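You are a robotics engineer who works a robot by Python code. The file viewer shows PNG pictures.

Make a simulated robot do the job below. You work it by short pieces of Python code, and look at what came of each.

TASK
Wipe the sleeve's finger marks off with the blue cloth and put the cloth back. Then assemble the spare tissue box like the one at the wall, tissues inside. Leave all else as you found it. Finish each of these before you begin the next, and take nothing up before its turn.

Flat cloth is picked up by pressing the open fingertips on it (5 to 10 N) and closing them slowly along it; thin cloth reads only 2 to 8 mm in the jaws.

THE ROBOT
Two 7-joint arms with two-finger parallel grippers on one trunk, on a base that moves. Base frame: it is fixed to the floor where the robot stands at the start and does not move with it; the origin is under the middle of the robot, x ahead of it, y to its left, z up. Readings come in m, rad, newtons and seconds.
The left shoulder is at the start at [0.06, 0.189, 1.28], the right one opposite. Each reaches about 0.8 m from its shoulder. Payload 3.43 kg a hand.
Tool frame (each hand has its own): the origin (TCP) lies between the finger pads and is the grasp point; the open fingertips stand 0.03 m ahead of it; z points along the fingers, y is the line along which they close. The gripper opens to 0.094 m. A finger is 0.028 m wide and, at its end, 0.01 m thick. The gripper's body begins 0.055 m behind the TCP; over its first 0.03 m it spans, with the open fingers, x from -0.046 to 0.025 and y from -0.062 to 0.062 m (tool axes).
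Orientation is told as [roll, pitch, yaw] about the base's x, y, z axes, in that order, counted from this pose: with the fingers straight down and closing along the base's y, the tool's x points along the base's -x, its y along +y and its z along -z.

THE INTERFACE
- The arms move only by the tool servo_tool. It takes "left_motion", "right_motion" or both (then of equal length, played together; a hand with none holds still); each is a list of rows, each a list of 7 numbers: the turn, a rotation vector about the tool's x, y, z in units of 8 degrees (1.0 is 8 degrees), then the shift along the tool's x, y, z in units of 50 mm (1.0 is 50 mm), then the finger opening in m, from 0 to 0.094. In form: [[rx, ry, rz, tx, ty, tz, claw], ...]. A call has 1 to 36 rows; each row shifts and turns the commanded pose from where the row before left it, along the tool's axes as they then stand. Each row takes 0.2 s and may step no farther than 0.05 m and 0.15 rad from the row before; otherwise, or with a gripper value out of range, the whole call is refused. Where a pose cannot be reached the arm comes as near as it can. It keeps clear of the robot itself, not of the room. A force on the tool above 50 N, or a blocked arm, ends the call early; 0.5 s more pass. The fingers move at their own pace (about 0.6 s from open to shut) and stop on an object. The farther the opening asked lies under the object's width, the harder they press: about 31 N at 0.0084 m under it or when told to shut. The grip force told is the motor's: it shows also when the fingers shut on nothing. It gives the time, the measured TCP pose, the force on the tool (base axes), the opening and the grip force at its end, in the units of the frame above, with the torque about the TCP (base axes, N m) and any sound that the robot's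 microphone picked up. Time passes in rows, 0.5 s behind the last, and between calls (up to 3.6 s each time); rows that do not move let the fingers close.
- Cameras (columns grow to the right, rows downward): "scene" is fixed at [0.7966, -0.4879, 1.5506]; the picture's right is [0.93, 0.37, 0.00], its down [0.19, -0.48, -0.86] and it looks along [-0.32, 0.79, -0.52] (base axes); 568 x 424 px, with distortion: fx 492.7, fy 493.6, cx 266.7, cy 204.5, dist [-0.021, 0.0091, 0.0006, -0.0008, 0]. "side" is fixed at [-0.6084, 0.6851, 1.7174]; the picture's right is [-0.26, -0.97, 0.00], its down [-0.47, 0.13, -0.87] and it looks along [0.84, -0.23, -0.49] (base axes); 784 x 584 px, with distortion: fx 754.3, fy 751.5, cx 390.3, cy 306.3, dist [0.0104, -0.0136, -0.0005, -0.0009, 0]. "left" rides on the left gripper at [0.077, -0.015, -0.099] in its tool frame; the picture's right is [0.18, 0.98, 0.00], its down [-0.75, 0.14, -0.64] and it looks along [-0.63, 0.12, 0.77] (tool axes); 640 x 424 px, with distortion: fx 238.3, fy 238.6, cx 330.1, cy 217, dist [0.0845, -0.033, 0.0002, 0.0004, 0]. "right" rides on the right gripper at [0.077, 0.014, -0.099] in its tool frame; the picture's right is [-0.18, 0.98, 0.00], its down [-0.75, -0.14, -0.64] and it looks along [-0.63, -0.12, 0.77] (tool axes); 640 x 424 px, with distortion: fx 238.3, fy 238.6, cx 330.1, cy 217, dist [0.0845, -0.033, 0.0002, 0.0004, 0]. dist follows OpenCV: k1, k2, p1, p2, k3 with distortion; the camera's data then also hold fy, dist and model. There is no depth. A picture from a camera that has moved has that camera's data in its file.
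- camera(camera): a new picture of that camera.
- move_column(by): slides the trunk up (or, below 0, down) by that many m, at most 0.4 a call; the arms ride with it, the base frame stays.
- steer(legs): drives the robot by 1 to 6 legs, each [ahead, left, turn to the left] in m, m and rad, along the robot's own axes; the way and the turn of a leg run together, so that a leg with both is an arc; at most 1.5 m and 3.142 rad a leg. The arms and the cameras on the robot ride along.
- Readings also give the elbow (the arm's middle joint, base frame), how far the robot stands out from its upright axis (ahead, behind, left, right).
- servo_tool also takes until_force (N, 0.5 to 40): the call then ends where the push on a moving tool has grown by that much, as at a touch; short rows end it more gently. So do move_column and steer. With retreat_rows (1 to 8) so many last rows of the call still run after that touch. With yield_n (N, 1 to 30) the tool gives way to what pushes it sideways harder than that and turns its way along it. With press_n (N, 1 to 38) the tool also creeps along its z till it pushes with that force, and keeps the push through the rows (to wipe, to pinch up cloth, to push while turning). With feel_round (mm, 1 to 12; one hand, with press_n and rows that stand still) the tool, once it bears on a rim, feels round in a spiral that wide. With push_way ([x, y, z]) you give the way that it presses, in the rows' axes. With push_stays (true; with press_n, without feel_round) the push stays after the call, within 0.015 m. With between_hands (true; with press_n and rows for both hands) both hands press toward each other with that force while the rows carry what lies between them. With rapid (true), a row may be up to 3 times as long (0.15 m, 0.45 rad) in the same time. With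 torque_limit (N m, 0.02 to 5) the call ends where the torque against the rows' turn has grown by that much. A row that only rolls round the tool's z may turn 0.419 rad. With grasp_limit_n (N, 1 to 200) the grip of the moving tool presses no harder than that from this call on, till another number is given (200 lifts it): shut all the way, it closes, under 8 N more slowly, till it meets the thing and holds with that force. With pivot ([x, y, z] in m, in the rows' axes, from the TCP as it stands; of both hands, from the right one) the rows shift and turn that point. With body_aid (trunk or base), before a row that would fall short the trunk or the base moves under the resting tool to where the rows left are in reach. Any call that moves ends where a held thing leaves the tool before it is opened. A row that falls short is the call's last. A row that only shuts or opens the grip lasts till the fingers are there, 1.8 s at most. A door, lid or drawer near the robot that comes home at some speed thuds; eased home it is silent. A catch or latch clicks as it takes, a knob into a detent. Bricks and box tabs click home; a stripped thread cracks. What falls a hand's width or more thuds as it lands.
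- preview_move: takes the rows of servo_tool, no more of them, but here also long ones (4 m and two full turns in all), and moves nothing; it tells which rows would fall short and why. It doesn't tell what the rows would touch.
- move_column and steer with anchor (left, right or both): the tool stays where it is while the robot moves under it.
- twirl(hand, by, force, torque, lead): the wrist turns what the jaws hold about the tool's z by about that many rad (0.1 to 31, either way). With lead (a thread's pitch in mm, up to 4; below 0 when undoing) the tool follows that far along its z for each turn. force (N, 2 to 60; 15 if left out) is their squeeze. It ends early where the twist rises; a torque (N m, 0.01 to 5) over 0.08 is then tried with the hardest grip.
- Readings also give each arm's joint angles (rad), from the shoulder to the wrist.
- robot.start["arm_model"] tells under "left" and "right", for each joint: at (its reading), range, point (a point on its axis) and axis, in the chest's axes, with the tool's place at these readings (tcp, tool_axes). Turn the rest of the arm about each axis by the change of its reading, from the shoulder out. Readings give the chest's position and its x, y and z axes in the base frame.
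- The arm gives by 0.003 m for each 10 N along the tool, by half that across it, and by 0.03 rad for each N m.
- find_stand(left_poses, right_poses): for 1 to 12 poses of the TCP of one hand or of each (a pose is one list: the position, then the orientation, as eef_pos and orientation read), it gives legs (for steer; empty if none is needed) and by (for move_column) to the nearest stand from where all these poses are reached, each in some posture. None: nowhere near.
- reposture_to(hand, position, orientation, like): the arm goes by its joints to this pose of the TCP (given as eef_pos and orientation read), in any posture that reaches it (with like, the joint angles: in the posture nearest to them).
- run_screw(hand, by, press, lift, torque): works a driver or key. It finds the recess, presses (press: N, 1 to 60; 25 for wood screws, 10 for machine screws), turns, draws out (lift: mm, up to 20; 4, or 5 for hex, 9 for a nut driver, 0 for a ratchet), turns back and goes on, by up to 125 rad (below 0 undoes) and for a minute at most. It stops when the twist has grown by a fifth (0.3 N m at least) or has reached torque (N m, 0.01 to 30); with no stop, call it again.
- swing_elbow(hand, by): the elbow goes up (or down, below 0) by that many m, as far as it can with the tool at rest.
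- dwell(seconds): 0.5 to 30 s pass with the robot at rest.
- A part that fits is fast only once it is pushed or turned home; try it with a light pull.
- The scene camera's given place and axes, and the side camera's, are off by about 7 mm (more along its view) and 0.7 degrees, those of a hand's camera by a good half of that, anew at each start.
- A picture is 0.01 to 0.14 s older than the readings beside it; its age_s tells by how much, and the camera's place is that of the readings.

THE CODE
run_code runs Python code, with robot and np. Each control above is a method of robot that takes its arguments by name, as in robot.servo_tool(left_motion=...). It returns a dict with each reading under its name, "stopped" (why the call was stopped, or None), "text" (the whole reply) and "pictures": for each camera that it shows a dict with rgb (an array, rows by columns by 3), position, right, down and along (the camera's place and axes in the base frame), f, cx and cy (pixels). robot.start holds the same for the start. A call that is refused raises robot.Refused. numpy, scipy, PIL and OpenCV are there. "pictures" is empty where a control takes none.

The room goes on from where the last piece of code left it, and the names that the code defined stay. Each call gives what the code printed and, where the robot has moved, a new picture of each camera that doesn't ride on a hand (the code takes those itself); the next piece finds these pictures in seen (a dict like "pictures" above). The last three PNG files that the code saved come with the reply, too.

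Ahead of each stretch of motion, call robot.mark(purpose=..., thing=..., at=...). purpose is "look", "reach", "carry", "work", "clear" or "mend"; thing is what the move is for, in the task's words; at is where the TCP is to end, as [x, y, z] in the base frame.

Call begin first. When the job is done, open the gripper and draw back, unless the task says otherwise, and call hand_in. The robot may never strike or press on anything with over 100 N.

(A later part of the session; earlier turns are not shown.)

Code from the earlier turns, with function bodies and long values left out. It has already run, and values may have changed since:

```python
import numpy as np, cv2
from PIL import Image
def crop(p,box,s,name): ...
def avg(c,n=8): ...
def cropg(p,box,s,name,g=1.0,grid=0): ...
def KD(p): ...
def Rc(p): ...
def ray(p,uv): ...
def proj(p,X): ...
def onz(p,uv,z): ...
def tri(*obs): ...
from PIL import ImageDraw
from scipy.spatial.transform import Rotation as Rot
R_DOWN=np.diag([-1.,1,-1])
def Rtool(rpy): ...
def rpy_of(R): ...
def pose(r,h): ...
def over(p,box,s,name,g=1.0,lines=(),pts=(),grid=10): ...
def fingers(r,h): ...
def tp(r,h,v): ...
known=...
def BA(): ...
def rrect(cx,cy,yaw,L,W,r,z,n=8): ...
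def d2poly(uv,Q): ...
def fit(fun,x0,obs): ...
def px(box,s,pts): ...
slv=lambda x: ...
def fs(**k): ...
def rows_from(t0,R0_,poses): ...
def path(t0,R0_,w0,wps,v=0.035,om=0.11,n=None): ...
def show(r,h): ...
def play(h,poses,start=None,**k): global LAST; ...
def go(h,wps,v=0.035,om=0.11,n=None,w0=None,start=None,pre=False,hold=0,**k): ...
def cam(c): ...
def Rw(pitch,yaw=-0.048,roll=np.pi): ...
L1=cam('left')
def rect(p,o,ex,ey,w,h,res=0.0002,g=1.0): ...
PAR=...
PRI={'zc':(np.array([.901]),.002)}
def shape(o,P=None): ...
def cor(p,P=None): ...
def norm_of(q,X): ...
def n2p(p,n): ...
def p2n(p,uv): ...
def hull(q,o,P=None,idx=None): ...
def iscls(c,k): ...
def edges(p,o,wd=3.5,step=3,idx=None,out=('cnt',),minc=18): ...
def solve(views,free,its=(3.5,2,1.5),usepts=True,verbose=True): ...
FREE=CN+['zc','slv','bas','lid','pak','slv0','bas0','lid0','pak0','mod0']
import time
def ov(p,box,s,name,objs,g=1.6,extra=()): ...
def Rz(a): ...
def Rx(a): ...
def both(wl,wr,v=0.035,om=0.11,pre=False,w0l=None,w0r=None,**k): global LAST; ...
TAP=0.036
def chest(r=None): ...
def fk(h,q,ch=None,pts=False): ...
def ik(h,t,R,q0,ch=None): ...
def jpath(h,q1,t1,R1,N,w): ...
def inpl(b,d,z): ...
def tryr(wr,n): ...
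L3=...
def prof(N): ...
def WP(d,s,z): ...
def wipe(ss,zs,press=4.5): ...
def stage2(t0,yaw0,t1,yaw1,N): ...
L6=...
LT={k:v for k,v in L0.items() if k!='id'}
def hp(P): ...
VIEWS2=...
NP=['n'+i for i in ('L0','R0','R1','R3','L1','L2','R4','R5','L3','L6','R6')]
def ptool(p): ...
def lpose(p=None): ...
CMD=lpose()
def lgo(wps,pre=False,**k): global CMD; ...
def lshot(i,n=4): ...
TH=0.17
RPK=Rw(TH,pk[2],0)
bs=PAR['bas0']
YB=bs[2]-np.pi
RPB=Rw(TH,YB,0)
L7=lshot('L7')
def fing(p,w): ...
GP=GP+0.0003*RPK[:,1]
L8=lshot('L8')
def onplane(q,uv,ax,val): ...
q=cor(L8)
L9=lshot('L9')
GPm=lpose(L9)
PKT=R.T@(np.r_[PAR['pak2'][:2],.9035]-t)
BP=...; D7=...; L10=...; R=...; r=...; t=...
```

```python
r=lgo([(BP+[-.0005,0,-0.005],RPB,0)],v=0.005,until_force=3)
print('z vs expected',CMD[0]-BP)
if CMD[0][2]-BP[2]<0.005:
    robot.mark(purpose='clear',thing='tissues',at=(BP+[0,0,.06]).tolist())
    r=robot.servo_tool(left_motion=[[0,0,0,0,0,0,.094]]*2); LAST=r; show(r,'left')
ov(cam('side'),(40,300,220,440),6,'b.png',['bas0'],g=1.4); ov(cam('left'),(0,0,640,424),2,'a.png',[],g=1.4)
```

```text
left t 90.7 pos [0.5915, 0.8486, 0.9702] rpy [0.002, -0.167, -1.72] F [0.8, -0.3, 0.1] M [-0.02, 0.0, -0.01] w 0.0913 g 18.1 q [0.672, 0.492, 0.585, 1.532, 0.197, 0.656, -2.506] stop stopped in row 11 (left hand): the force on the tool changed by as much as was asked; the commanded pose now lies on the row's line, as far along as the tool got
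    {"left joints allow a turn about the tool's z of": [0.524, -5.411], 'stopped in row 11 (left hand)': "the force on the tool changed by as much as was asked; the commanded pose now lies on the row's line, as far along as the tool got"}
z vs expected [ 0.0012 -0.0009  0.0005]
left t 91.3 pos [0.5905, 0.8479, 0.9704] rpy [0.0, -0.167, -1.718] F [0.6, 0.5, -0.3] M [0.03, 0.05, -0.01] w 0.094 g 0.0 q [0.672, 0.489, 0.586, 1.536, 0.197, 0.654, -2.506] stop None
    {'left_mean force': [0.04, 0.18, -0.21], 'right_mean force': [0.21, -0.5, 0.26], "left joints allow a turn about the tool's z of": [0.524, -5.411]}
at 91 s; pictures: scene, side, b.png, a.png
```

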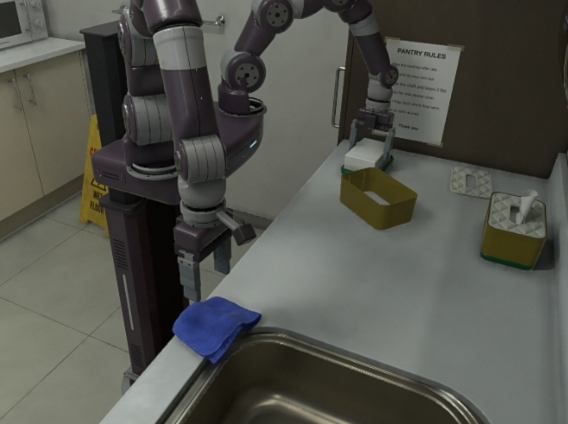

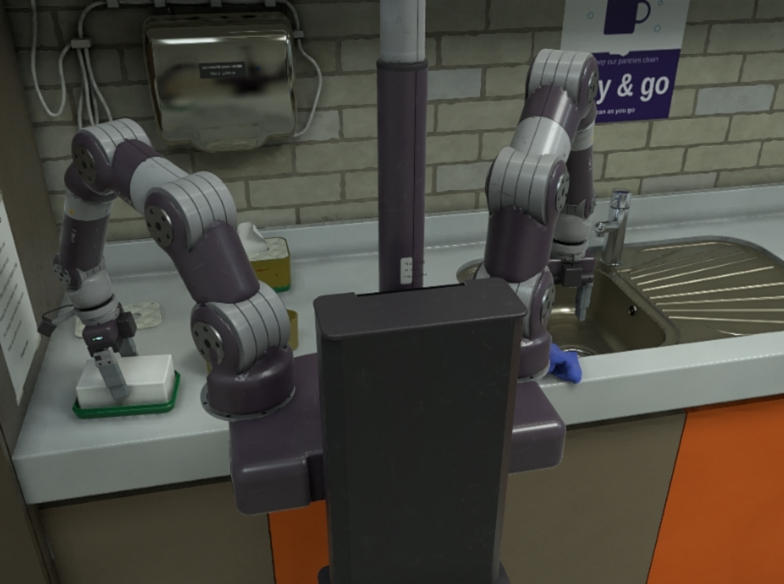

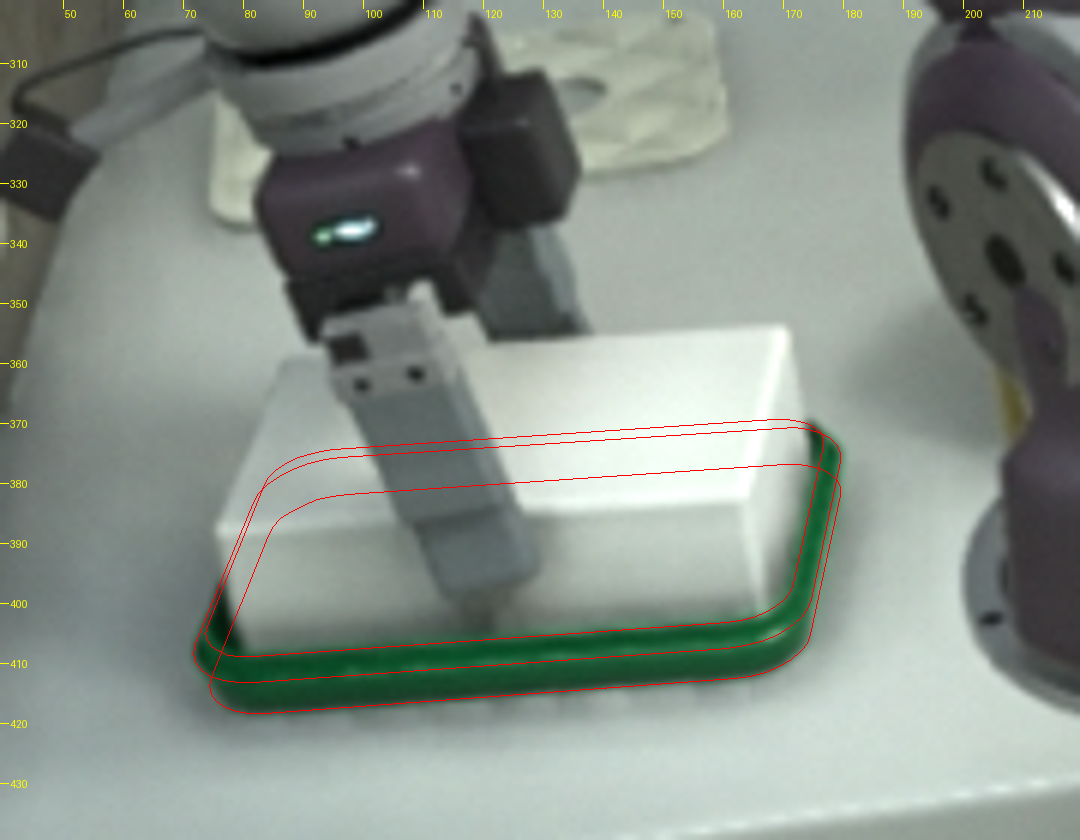

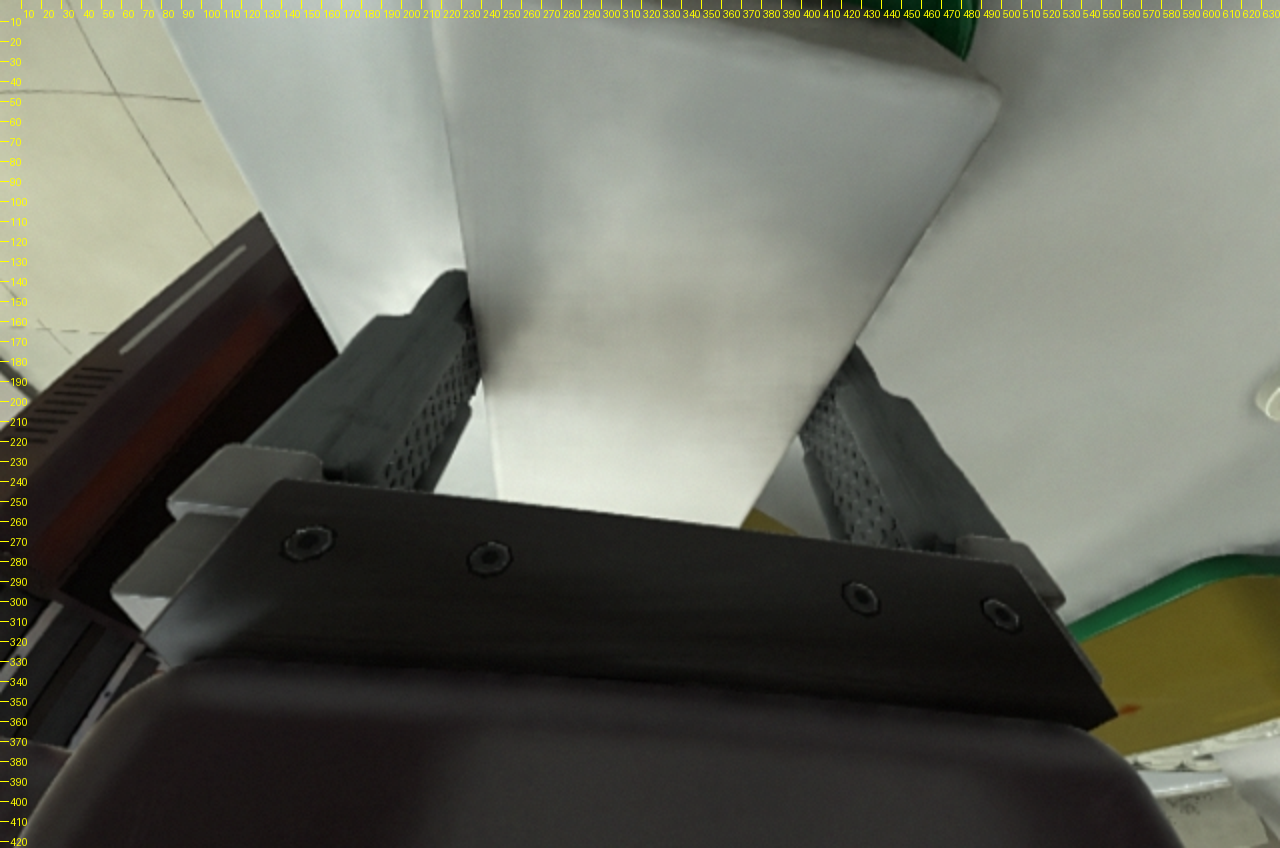

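```python
sv=PAR['slv2']; YS=sv[2]-np.pi; ns=np.array([-np.sin(YS),np.cos(YS),0])
RG2=Rz(YS)@Rx(TAP)@R_DOWN; G2=np.r_[sv[:2],0.9718]-0.0585*ns
robot.mark(purpose='reach',thing='sleeve',at=G2.tolist())
g=CMD[0]
r=lgo([(g+[0,0,.045],RPB,.094),(g+[0.005,-.08,.08],Rw(.1,-1.4,0),.07),(G2-0.06*RG2[:,2],RG2,.03)],w0=.094)
L11=lshot('L11'); S8=avg('scene',6); S8['id']='S8'; D8=avg('side',6); D8['id']='D8'
PAR['slv3']=PAR['slv2'].copy(); solve([(L11,'slv3')],['slv3'],usepts=False); print(PAR['slv2'])
ov(L11,(0,0,640,424),2,'a.png',['slv3'],g=1.4); ov(D8,(40,300,220,440),6,'b.png',[],g=1.4); ov(S8,(320,100,430,200),9,'c.png',[],g=1.4)
```

```text
left t 95.0 pos [0.621, 0.5675, 1.0315] rpy [0.038, 0.004, -0.688] F [0.3, -0.1, -1.0] M [0.03, 0.0, 0.01] w 0.0301 g 0.0 q [-0.199, 0.244, 0.557, 1.758, -0.066, 0.567, -0.384] stop None
    {"left joints allow a turn about the tool's z of": [2.618, -3.316]}
   meas-cmd [-0.8669  0.7497  0.7099] [ 0.0035  0.0013 -0.0005]
[('L11', 'slv3', 148, -0.1, 0.11)]
slv3 [0.6591 0.6158 2.4574] +- [0.0001 0.0001 0.0019]
[0.6592 0.6151 2.4553]
at 95 s; pictures: scene, side, a.png, b.png, c.png
```

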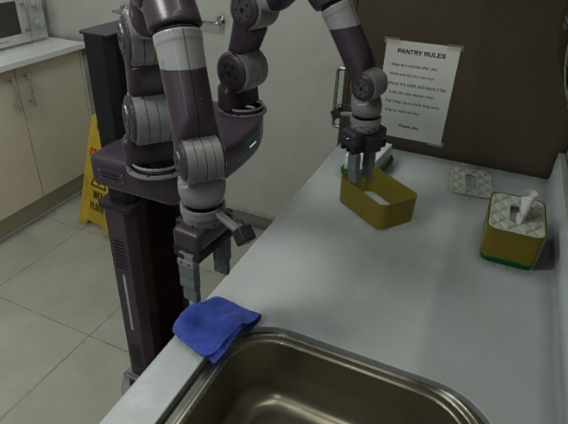

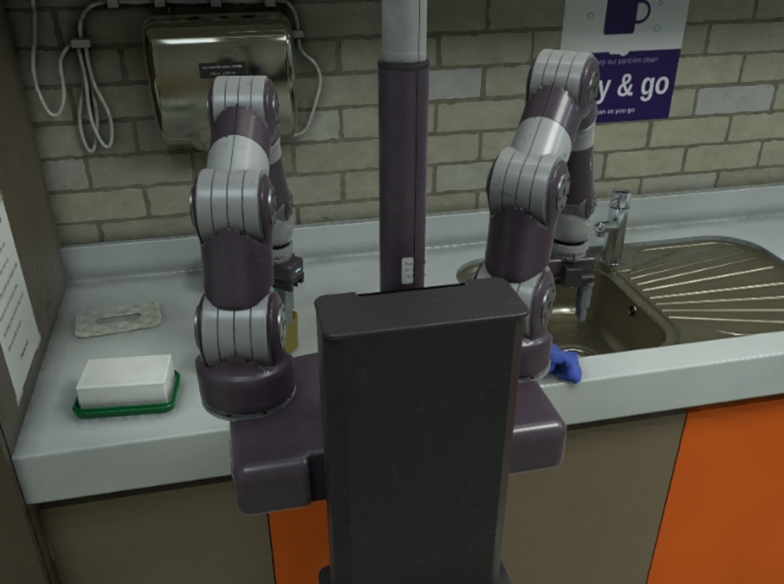

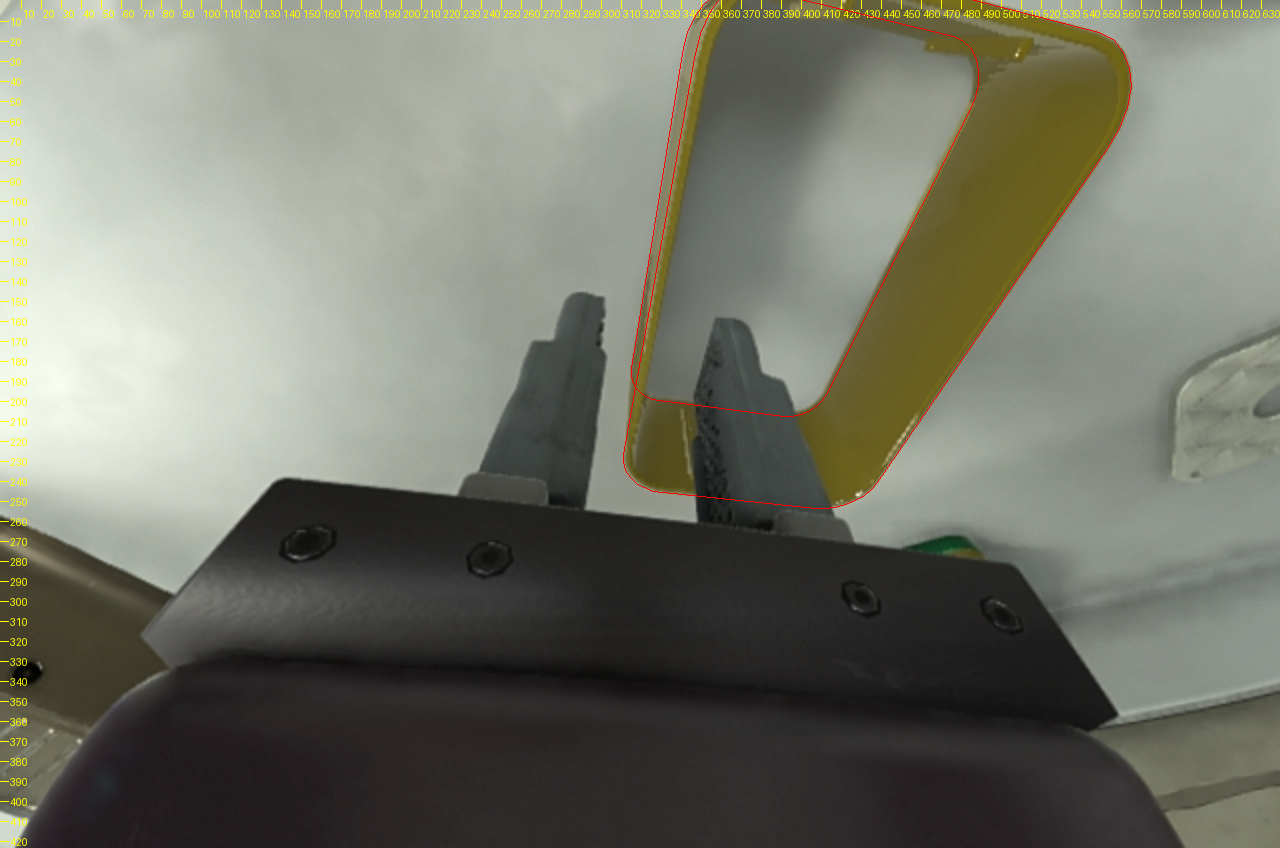

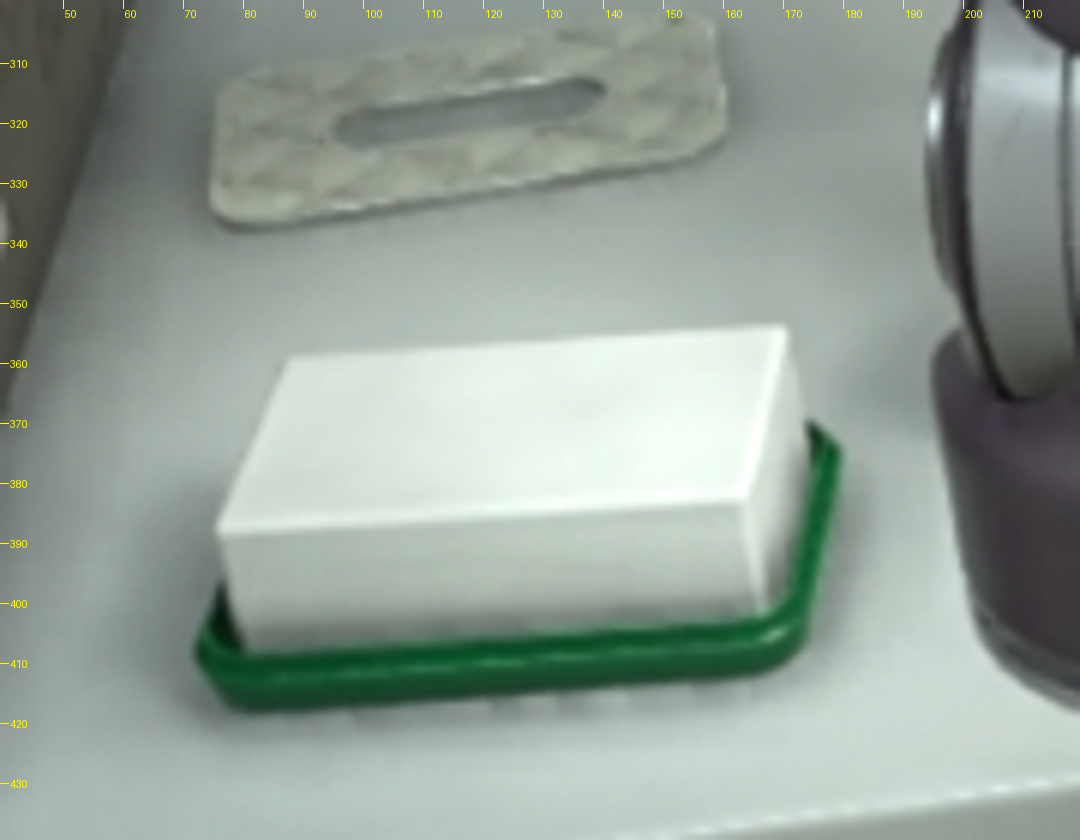

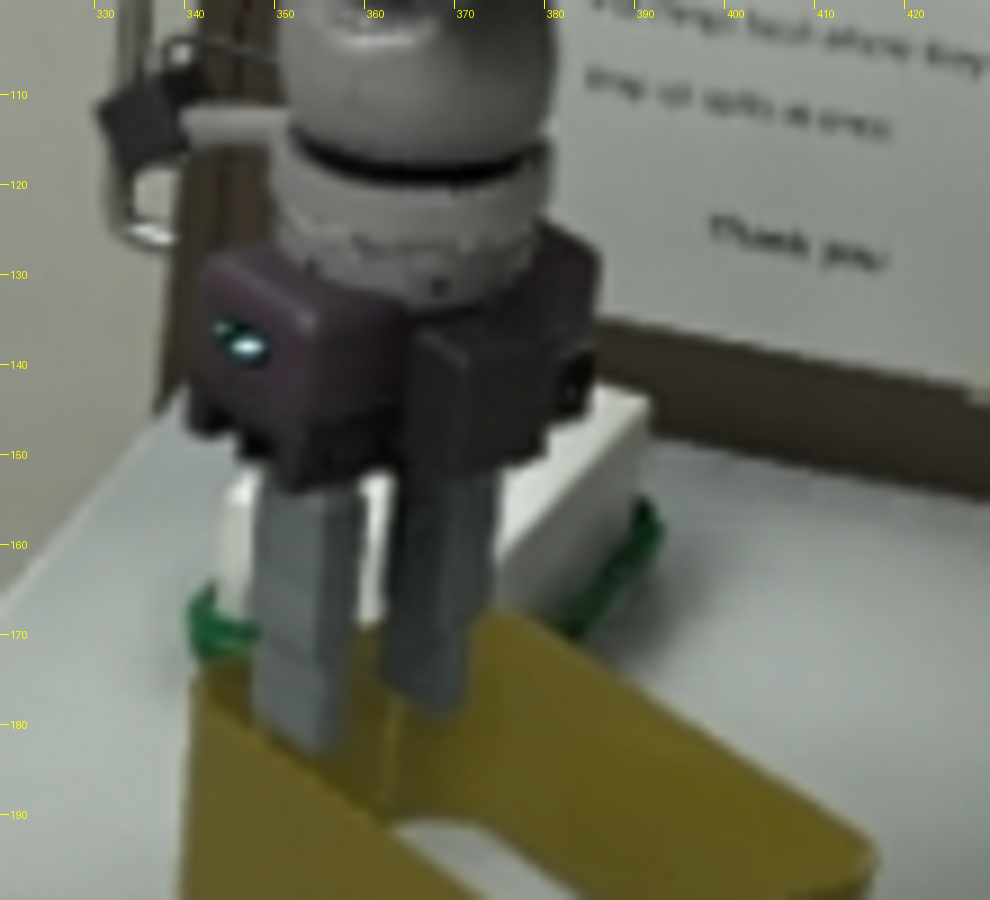

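```python
G2=np.r_[(PAR['slv2'][:2]+PAR['slv3'][:2])/2,0.9718]-0.0585*ns
r=lgo([(G2,RG2,.02)],v=0.02,w0=.03)
r=robot.servo_tool(left_motion=[[0,0,0,0,0,0,w] for w in (0.013,0,0)],grasp_limit_n=200); LAST=r; show(r,'left')
L12=lshot('L12'); PAR['slv4']=PAR['slv3'].copy(); PRI['slv4']=(PAR['slv3'].copy(),np.array([.0007,.0007,.02]))
solve([(L12,'slv4')],['slv4'],usepts=False)
t,R=ptool(L12); SVT=R.T@(np.r_[PAR['slv4'][:2],PAR['zc']]-t); SVR=R.T@Rz(PAR['slv4'][2]-np.pi); print(SVT)
RS=Rz(YB)@SVR.T; PS=np.r_[bs[:2],PAR['zc']+PAR['bas'][3]]-RS@SVT; print(PS,rpy_of(RS))
robot.mark(purpose='carry',thing='sleeve onto the green base',at=PS.tolist())
r=lgo([(G2+[0,0.005,.06],RG2,0),((G2+PS)/2+[0,0,.095],Rz(-.55)@RG2,0),(PS+[0,-.015,.085],RS,0),(PS+[0,0,.062],RS,0)],v=0.03)
L13=lshot('L13'); S9=avg('scene',4); S9['id']='S9'; D9=avg('side',4); D9['id']='D9'
def held(p,name,T,RR):
    t,R=ptool(p); c=t+R@T; M=R@RR; yaw=np.arctan2(M[1,0],M[0,0]); rv=Rot.from_matrix(M@Rz(-yaw)).as_rotvec(); PAR[name]=np.r_[c[:2],yaw,c[2]-PAR['zc'][0],rv[:2]]; print(name,PAR[name])
held(L13,'slv5',SVT,SVR)
ov(L12,(0,0,640,424),2,'a.png',['slv4'],g=1.4);ov(L13,(0,0,640,424),2,'b.png',['slv5','bas0'],g=1.4); ov(D9,(40,280,220,440),6,'c.png',['slv5','bas0'],g=1.4)
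```

```text
left t 96.7 pos [0.6211, 0.5704, 0.9712] rpy [0.041, -0.002, -0.685] F [-0.2, -0.1, 0.1] M [0.01, 0.0, -0.02] w 0.0191 g 0.1 q [-0.194, 0.365, 0.635, 1.717, -0.087, 0.405, -0.365] stop None
    {"left joints allow a turn about the tool's z of": [2.618, -3.316]}
   meas-cmd [-2.5168  1.4981  0.9682] [ 0.0015 -0.0048  0.0007]
left t 97.9 pos [0.6211, 0.5705, 0.9716] rpy [0.041, 0.0, -0.685] F [-0.7, 0.6, 1.6] M [-0.08, -0.01, -0.02] w 0.0071 g 30.4 q [-0.194, 0.367, 0.634, 1.716, -0.087, 0.408, -0.367] stop None
    {'left_mean force': [-0.07, 0.42, 1.3], 'right_mean force': [-0.17, 0.13, -0.08], "left joints allow a turn about the tool's z of": [2.618, -3.316]}
[('L12', 'slv4', 85, -0.02, 0.06)]
slv4 [0.6588 0.6152 2.4552] +- [0.0001 0.0001 0.0032]
[-0.003   0.0553  0.0711]
[0.5324 0.8583 0.9859] [ 0.0395 -0.0001 -1.717 ]
left t 101.9 pos [0.5315, 0.8582, 1.0456] rpy [0.041, 0.0, -1.717] F [-0.2, 0.0, -0.9] M [0.0, 0.05, 0.01] w 0.0071 g 30.7 q [0.744, 0.138, 0.564, 1.869, 0.056, 0.543, -2.461] stop None
    {"left joints allow a turn about the tool's z of": [0.524, -5.411]}
   meas-cmd [-2.1145  0.8697 -0.7757] [ 0.002  -0.002   0.0005]
slv5 [ 0.5874  0.8481 -1.7154  0.0749  0.0041 -0.0024]
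at 102 s; pictures: scene, side, a.png, b.png, c.png
```

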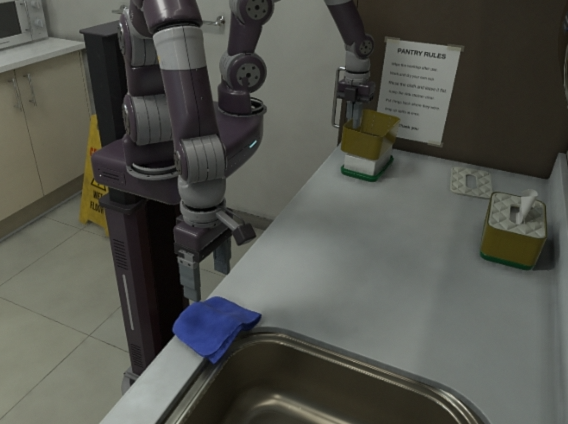

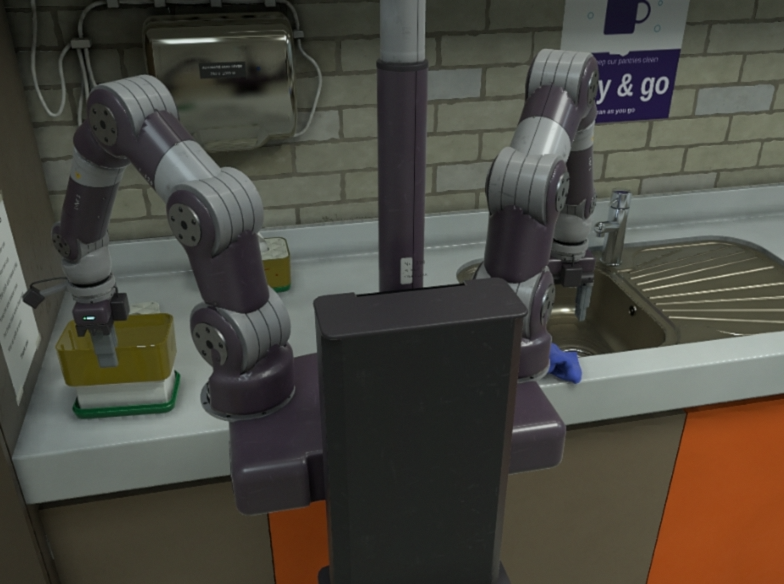

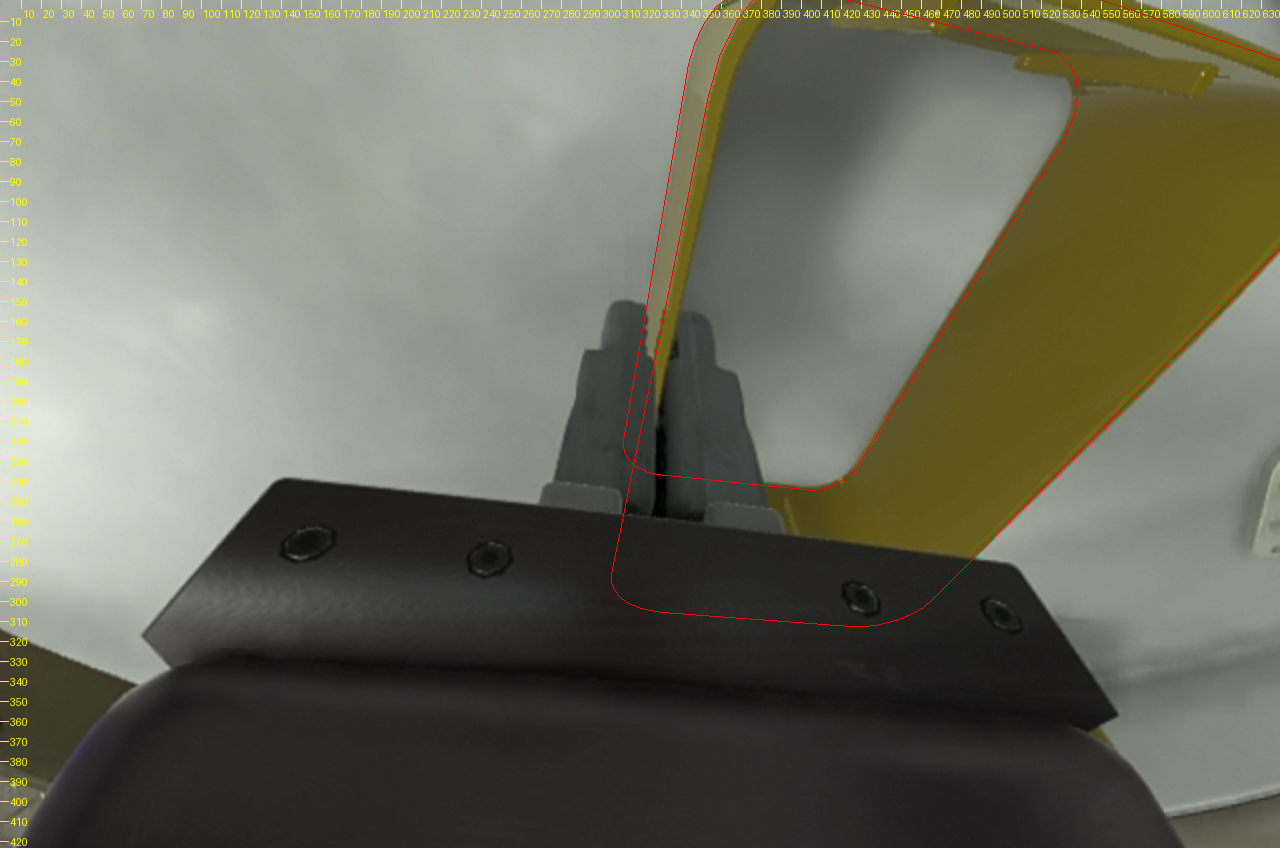

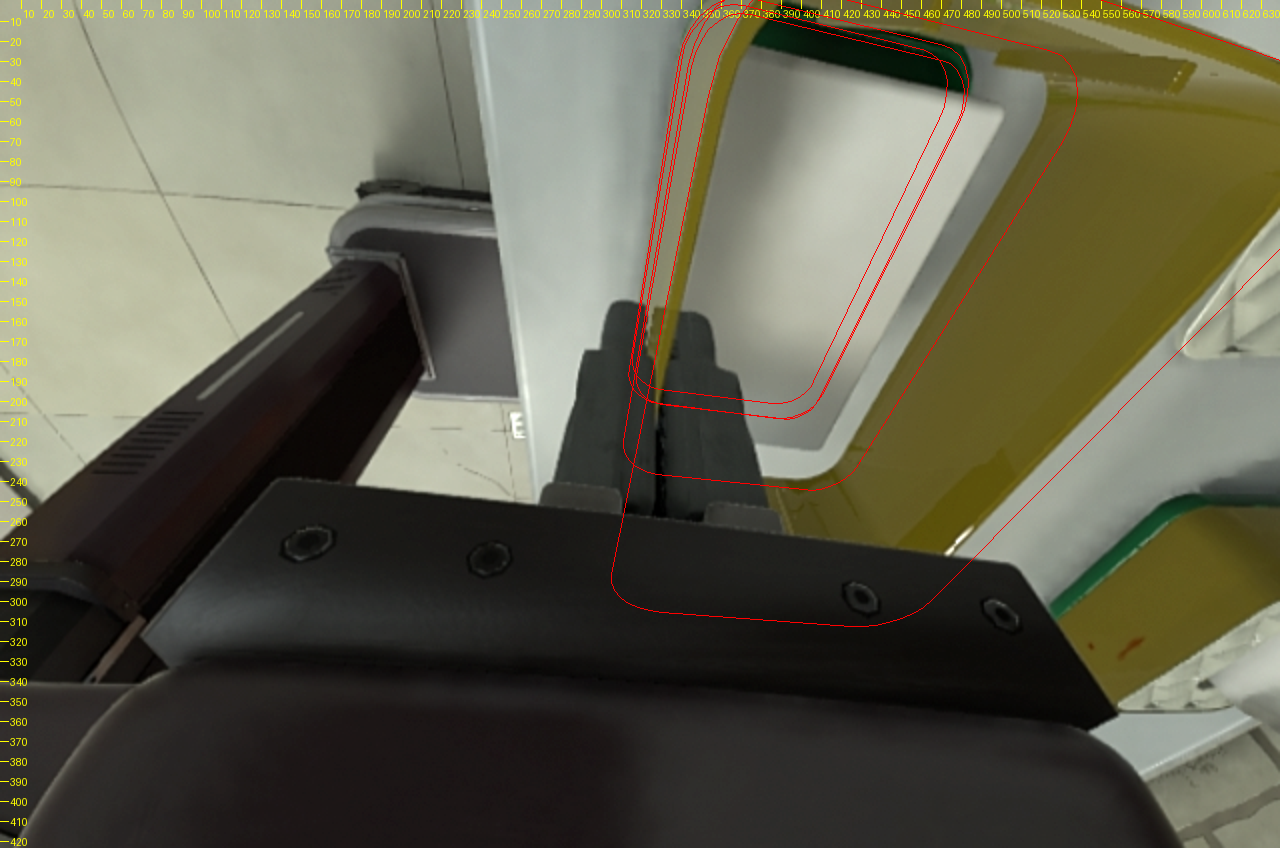

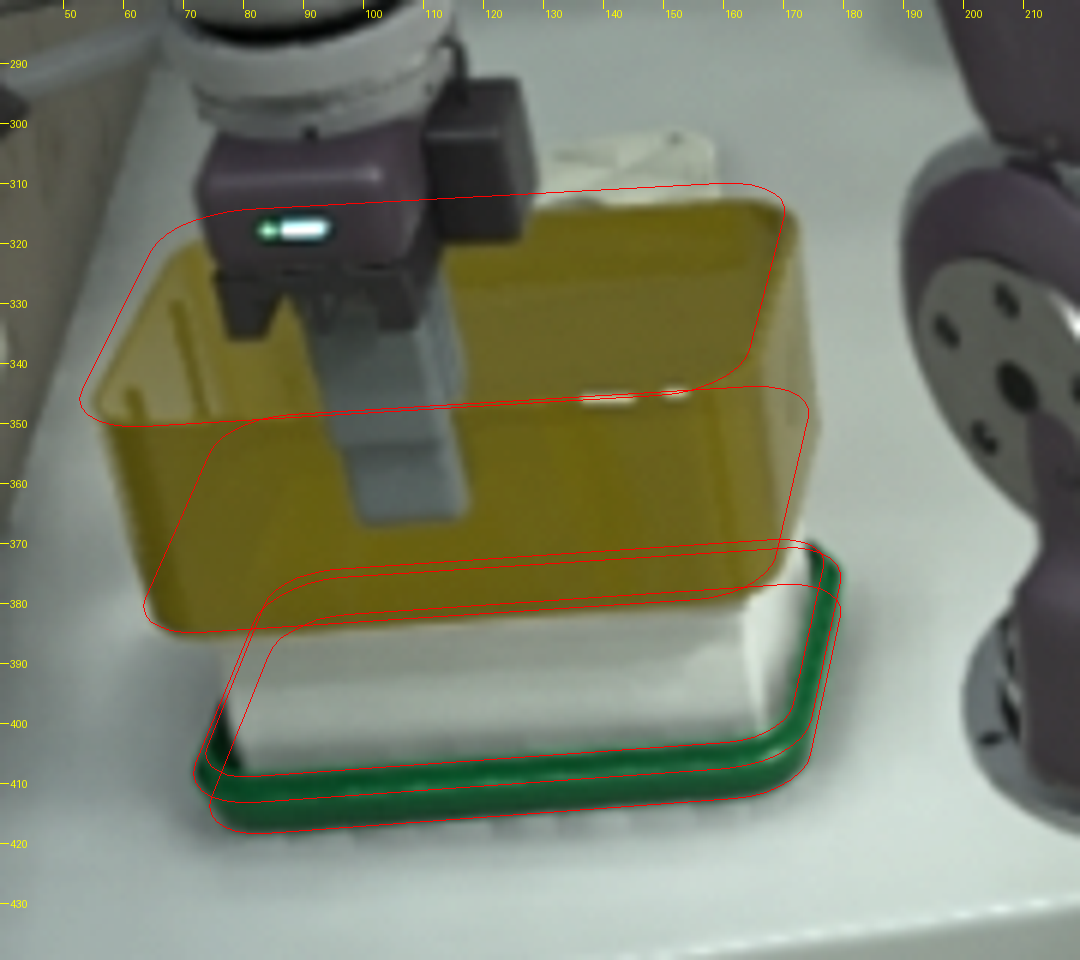

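```python
_shape=shape
PAR['wall']=np.array([.0022]); PRI['wall']=(np.array([.0022]),.001)
def shape(o,P=None):
    P=P or PAR
    if o[:3]=='sin':
        w=P['wall'][0]; Q=dict(P); Q['slv']=P['slv']-[2*w,2*w,w,0,0]; return _shape('slv'+o[3:],Q)
    return _shape(o,P)
_iscls=iscls
def iscls(c,k):
    r,g,b=c; m=max(c)+1e-6
    if k=='sin': return (m-min(c))/m<0.16 and m>70
    if k=='any': return True
    if k=='brown': return b>0.68*g and r>g and m<75
    if k=='slv': return b<0.8*g and r>0.92*g
    return _iscls(c,k)
tl13,Rl13=ptool(L13)
piv=np.array([0,0,0.002]); Q=Rx(0.065); held(L13,'slv5',piv+Q@(SVT-piv),Q@SVR)
ov(L13,(280,0,640,300),3.5,'a.png',['slv5','sin5'],g=1.4); ov(D9,(40,280,220,440),6,'b.png',['slv5'],g=1.4,extra=fing(L13,.0071)); ov(S9,(325,85,425,195),9,'c.png',['slv5','bas0'],g=1.6,extra=fing(L13,.0071))
```

```text
slv5 [ 0.583   0.8488 -1.7154  0.0713  0.0135  0.0619]
at 102 s; pictures: a.png, b.png, c.png
```

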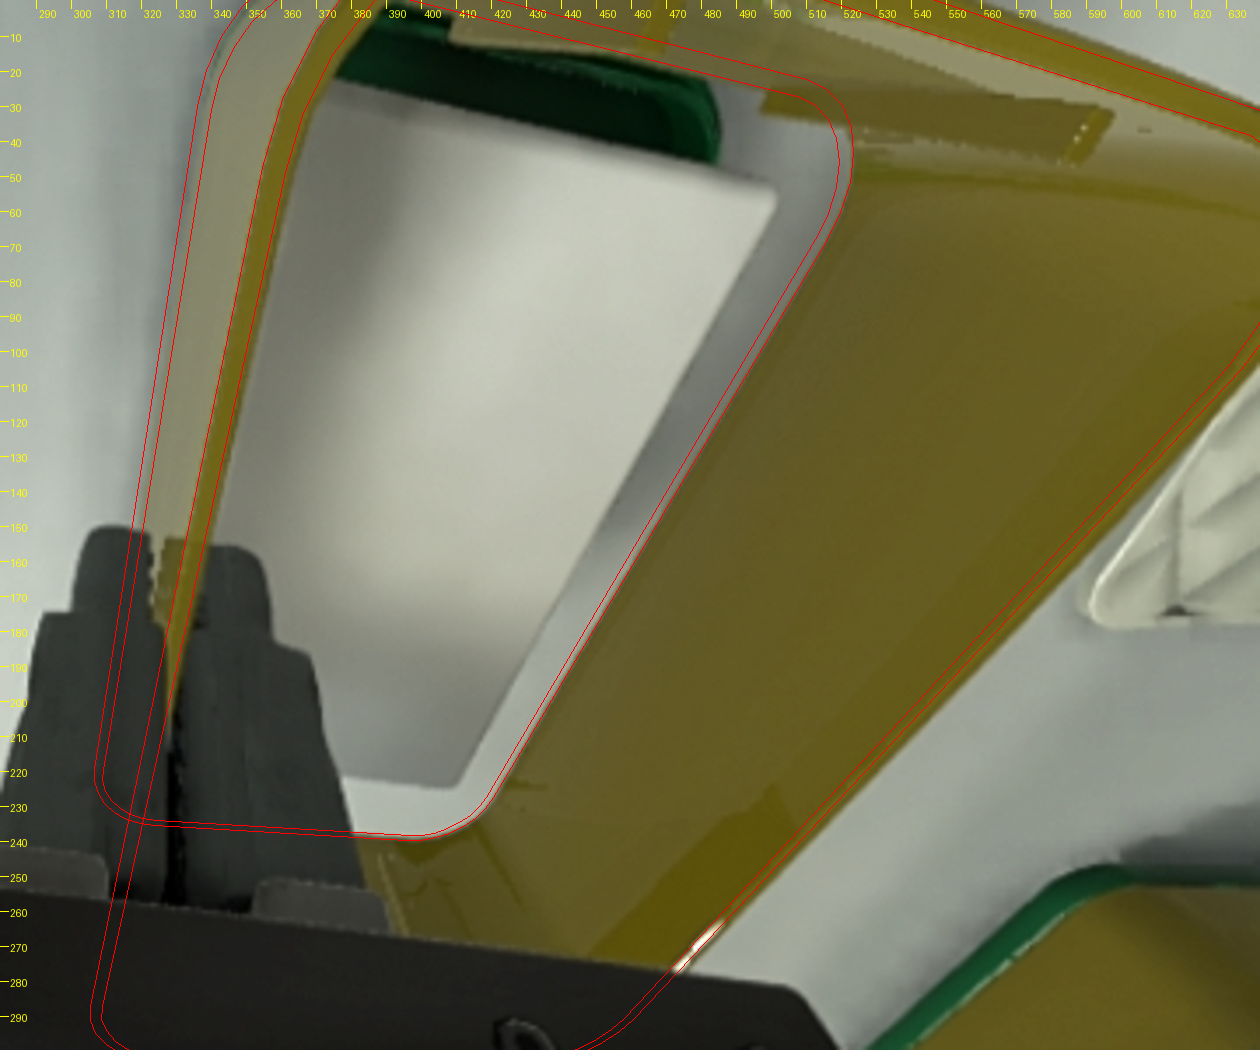

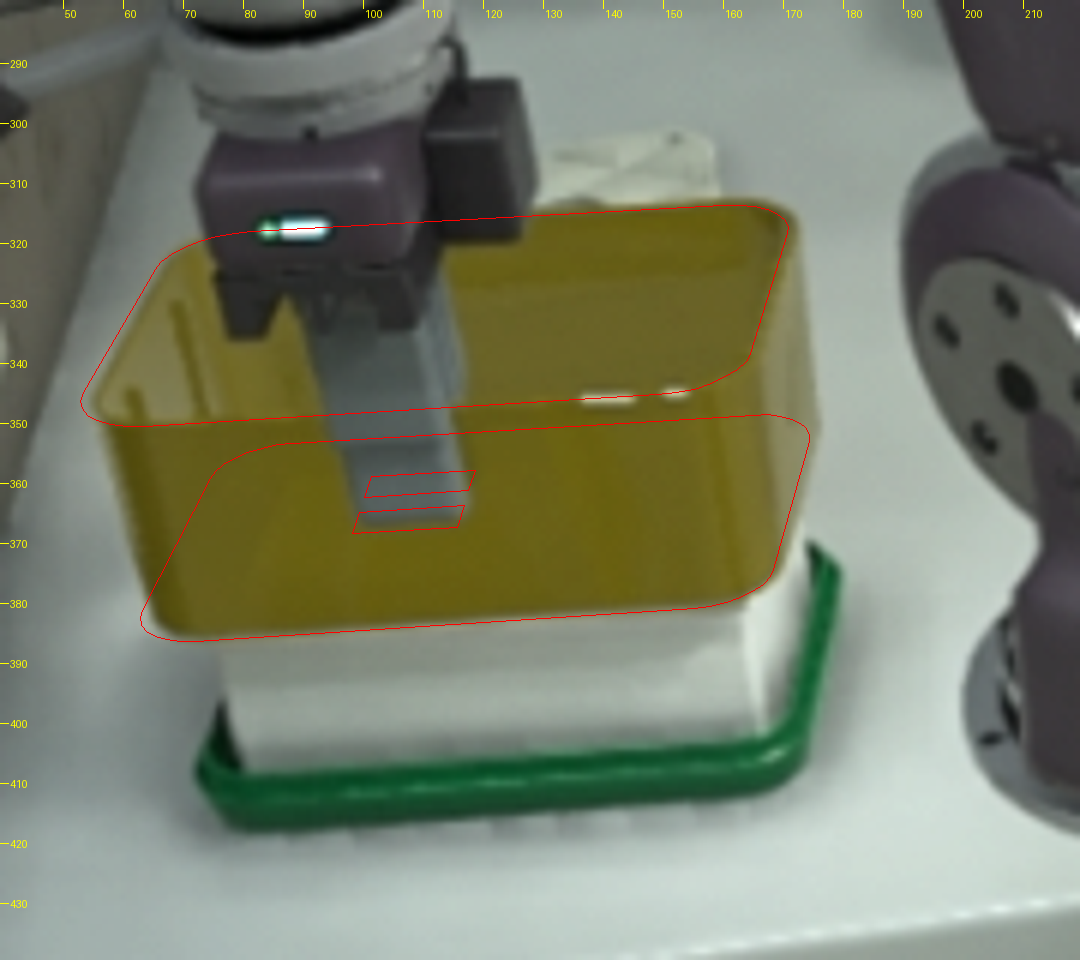

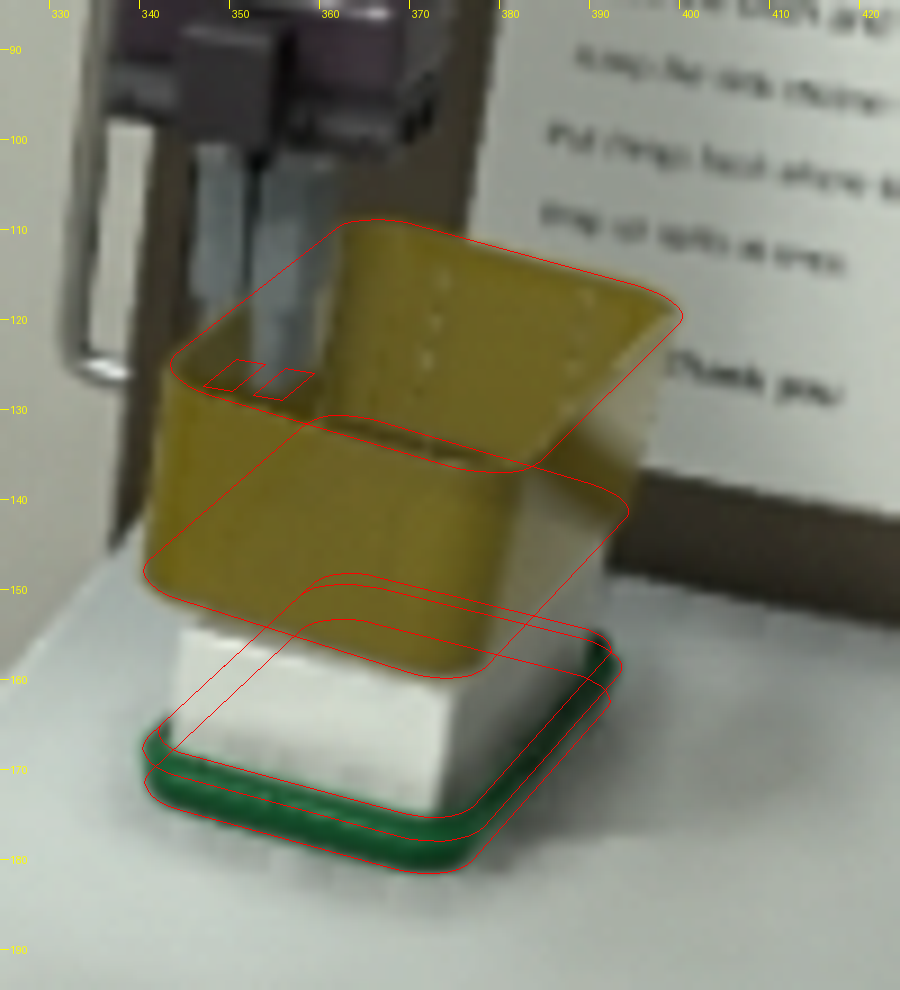

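```python
known.append((D9,(107.5,366.6),tl13+Rl13@[0,-.0135,.029]-[0,0,.002]))
t,R=ptool(L10); known.append((D7,(116,381.7),t+R@[0,-.0556,.029]-[0,0,.002]))
PRI['pak']=(np.array([.149,.09,.055]),.002); PRI.pop('slv4'); PRI.pop('pak1')
PAR['pak4']=np.array([.5905,.846,YB,.003])
I1=dict(idx=1,out=('slv',))
VIEWS3=[v for v in VIEWS2 if v[1]!='lid0']+[(L7,'pak0'),(L7,'mod0'),(L11,'slv2'),(L11,'sin2',I1),(L6,'sin2',I1),(L3,'sin0',I1),(L1,'sin0',I1),(L12,'slv4'),(L12,'sin4',I1),
 (L13,'slv5'),(L13,'sin5',I1),(L13,'bas0'),(D9,'slv5',dict(out=('cnt','lid'))),(D9,'bas0'),(S9,'slv5',dict(out=('cnt','brown'))),(S9,'bas0'),(L13,'pak4'),(D8,'pak4'),(L13,'mod0')]
FREE3=[k for k in FREE if k not in('lid','lid0')]+['fin','wall','slv2','slv4','slv5','pak4']+NP+['nL7','nL11','nL13']
t0=time.time(); E=solve(VIEWS3,FREE3,its=(4,2,1.5)); print(time.time()-t0)
def ove(p,box,s,name,objs,E,g=1.4):
    ov(p,box,s,name,objs,g); im=Image.open(name); d=ImageDraw.Draw(im)
    for q,o,_,_,e in E:
        if q is p:
            for u,v in e: X=(u-box[0]+.5)*s;Y=(v-box[1]+.5)*s; d.ellipse([X-1.5,Y-1.5,X+1.5,Y+1.5],fill='cyan')
    im.save(name)
ove(L13,(280,0,640,300),3.5,'a.png',['slv5','sin5','bas0'],E); ove(D9,(40,280,220,440),6,'b.png',['slv5','bas0'],E); ove(S9,(325,85,425,195),9,'c.png',['slv5','bas0'],E)
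```

```text
[('S', 'slv0', 51, 0.11, 0.2), ('S', 'bas0', 26, 0.02, 0.1), ('S', 'mod0', 43, 0.28, 0.28), ('S', 'pak0', 50, 0.04, 0.15), ('D', 'slv0', 90, 0.14, 0.3), ('D', 'bas0', 85, 0.1, 0.12), ('D', 'mod0', 36, 0.05, 0.16), ('D', 'pak0', 34, -0.06, 0.09), ('L0', 'slv0', 26, -0.19, 0.19), ('L0', 'bas0', 31, -0.04, 0.11), ('L1', 'slv0', 114, -0.14, 0.16), ('L1', 'bas0', 125, 0.05, 0.12), ('L2', 'slv0', 73, -0.03, 0.13), ('L2', 'bas0', 130, -0.15, 0.2), ('R3', 'slv0', 65, -0.12, 0.26), ('R3', 'pak0', 100, -0.08, 0.18), ('R4', 'slv0', 26, 0.15, 0.15), ('R4', 'bas0', 20, -0.0, 0.13), ('R4', 'mod0', 8, -0.12, 0.56), ('R4', 'pak0', 68, 0.03, 0.1), ('R5', 'slv0', 31, -0.17, 0.3), ('R5', 'bas0', 28, 0.01, 0.13), ('R5', 'mod0', 40, -0.18, 0.3), ('R5', 'pak0', 87, -0.01, 0.13), ('L3', 'slv0', 160, 0.03, 0.07), ('L3', 'bas0', 23, 0.5, 0.5), ('L6', 'slv2', 139, -0.02, 0.07), ('L6', 'bas0', 24, -0.18, 0.21), ('S6', 'slv2', 56, 0.02, 0.21), ('R6', 'slv0', 46, 0.08, 0.17), ('R6', 'mod0', 29, 0.25, 0.25), ('R6', 'pak0', 14, 0.24, 0.31), ('L7', 'pak0', 104, 0.02, 0.11), ('L11', 'slv2', 194, -0.03, 0.1), ('L11', 'sin2', 82, 0.0, 0.09), ('L6', 'sin2', 113, -0.11, 0.14), ('L3', 'sin0', 71, 0.2, 0.2), ('L1', 'sin0', 44, 0.05, 0.09), ('L12', 'slv4', 134, 0.03, 0.06), ('L12', 'sin4', 88, 0.0, 0.07), ('L13', 'slv5', 90, 0.01, 0.07), ('L13', 'sin5', 83, -0.0, 0.06), ('L13', 'bas0', 3, 0.35, 0.35), ('D9', 'slv5', 93, -0.01, 0.12), ('D9', 'bas0', 47, 0.09, 0.19), ('S9', 'slv5', 36, 0.23, 0.31), ('S9', 'bas0', 18, 0.01, 0.12), ('L13', 'pak4', 47, -0.02, 0.1), ('D8', 'pak4', 46, 0.07, 0.14), ('L13', 'mod0', 31, 0.07, 0.08)]
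scene [-0.0065 -0.0032  0.0251  0.0049  0.0036 -0.0131] +- [0.0013 0.0018 0.0015 0.0022 0.0015 0.0019]
side [ 0.0025 -0.0034 -0.0039  0.0001  0.      0.0007] +- [0.0013 0.0017 0.0011 0.0025 0.002  0.0015]
left [-0.0015 -0.0022 -0.003   0.0028  0.0031  0.0056] +- [0.0011 0.001  0.001  0.0002 0.0003 0.0005]
right [-0.0054 -0.0001  0.0027 -0.0024 -0.0018 -0.0059] +- [0.0015 0.0012 0.0012 0.0005 0.0007 0.0006]
zc [0.9028] +- [0.0005]
slv [0.1796 0.1199 0.022  0.0702 0.0025] +- [0.0003 0.0002 0.0002 0.0002 0.0002]
bas [0.1753 0.1147 0.0215 0.0133 0.0044 0.0199 0.0018] +- [0.0006 0.0006 0.0007 0.0006 0.0009 0.0008 0.0003]
pak [0.1479 0.0891 0.0551] +- [0.0004 0.0004 0.0004]
slv0 [ 0.6632  0.6151 -0.1624] +- [0.0004 0.0003 0.002 ]
bas0 [0.5901 0.8478 1.4243] +- [0.0004 0.0003 0.0023]
pak0 [ 0.7905  0.4244 -0.5883] +- [0.0005 0.0004 0.002 ]
mod0 [0.9792 0.585  1.5258] +- [0.0006 0.0005 0.0056]
fin [0.014  0.0009 0.0296] +- [0.0001 0.0002 0.0004]
wall [0.0022] +- [0.0002]
slv2 [0.6598 0.6158 2.4546] +- [0.0004 0.0004 0.0018]
slv4 [0.6596 0.6154 2.4553] +- [0.0003 0.0002 0.0024]
slv5 [ 0.5842  0.847  -1.7142  0.0725  0.0125  0.048 ] +- [0.0005 0.0004 0.0036 0.0004 0.0027 0.005 ]
pak4 [ 0.5886  0.8452 -1.7203  0.0049] +- [0.0008 0.0005 0.0055 0.0009]
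nL0 [-0.0007  0.0003  0.0002 -0.0001 -0.0001 -0.0003] +- [0.0011 0.001  0.0012 0.0005 0.0004 0.0005]
nR0 [-0.0006 -0.0011 -0.0001  0.0001 -0.0002 -0.0001] +- [0.0013 0.0012 0.0013 0.0005 0.0005 0.0005]
nR1 [-0.0001  0.0003  0.0003 -0.0002 -0.0001 -0.0001] +- [0.0015 0.0014 0.0015 0.0004 0.0005 0.0005]
nR3 [ 0.0006  0.0007 -0.0001  0.0001  0.0002 -0.0001] +- [0.0012 0.0011 0.0012 0.0005 0.0005 0.0005]
nL1 [ 0.0017 -0.0007 -0.0005  0.0007  0.0005  0.    ] +- [0.0011 0.001  0.001  0.0004 0.0004 0.0004]
nL2 [-0.0004  0.0005  0.0005 -0.0004 -0.0001 -0.0002] +- [0.0012 0.0011 0.0011 0.0004 0.0004 0.0004]
nR4 [ 0.0003 -0.0005  0.0003  0.0002  0.      0.0003] +- [0.0011 0.0011 0.0011 0.0004 0.0004 0.0004]
nR5 [ 0.0005  0.0016  0.0012 -0.0009  0.0003  0.    ] +- [0.0011 0.0011 0.001  0.0004 0.0004 0.0004]
nL3 [-0.0003 -0.0007 -0.0013  0.0002  0.0001  0.0008] +- [0.0012 0.0012 0.0013 0.0004 0.0003 0.0003]
nL6 [-0.0002  0.0007  0.0013 -0.0003  0.0003 -0.0004] +- [0.0012 0.0012 0.0012 0.0004 0.0004 0.0003]
nR6 [-0.0015 -0.0009 -0.0013  0.0006 -0.0003 -0.0001] +- [0.0012 0.0012 0.0013 0.0004 0.0004 0.0005]
nL7 [-0.0006 -0.0007  0.0005 -0.     -0.0002  0.    ] +- [0.0013 0.0014 0.0014 0.0004 0.0004 0.0004]
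nL11 [-0.0004  0.0005 -0.0005 -0.0004  0.0003 -0.0004] +- [0.0012 0.0012 0.0013 0.0004 0.0003 0.0003]
nL13 [ 0.0018 -0.0004 -0.0006 -0.0001  0.0008  0.0004] +- [0.0012 0.0012 0.0013 0.0004 0.0004 0.0004]
124.2274956703186
at 102 s; pictures: a.png, b.png, c.png
```

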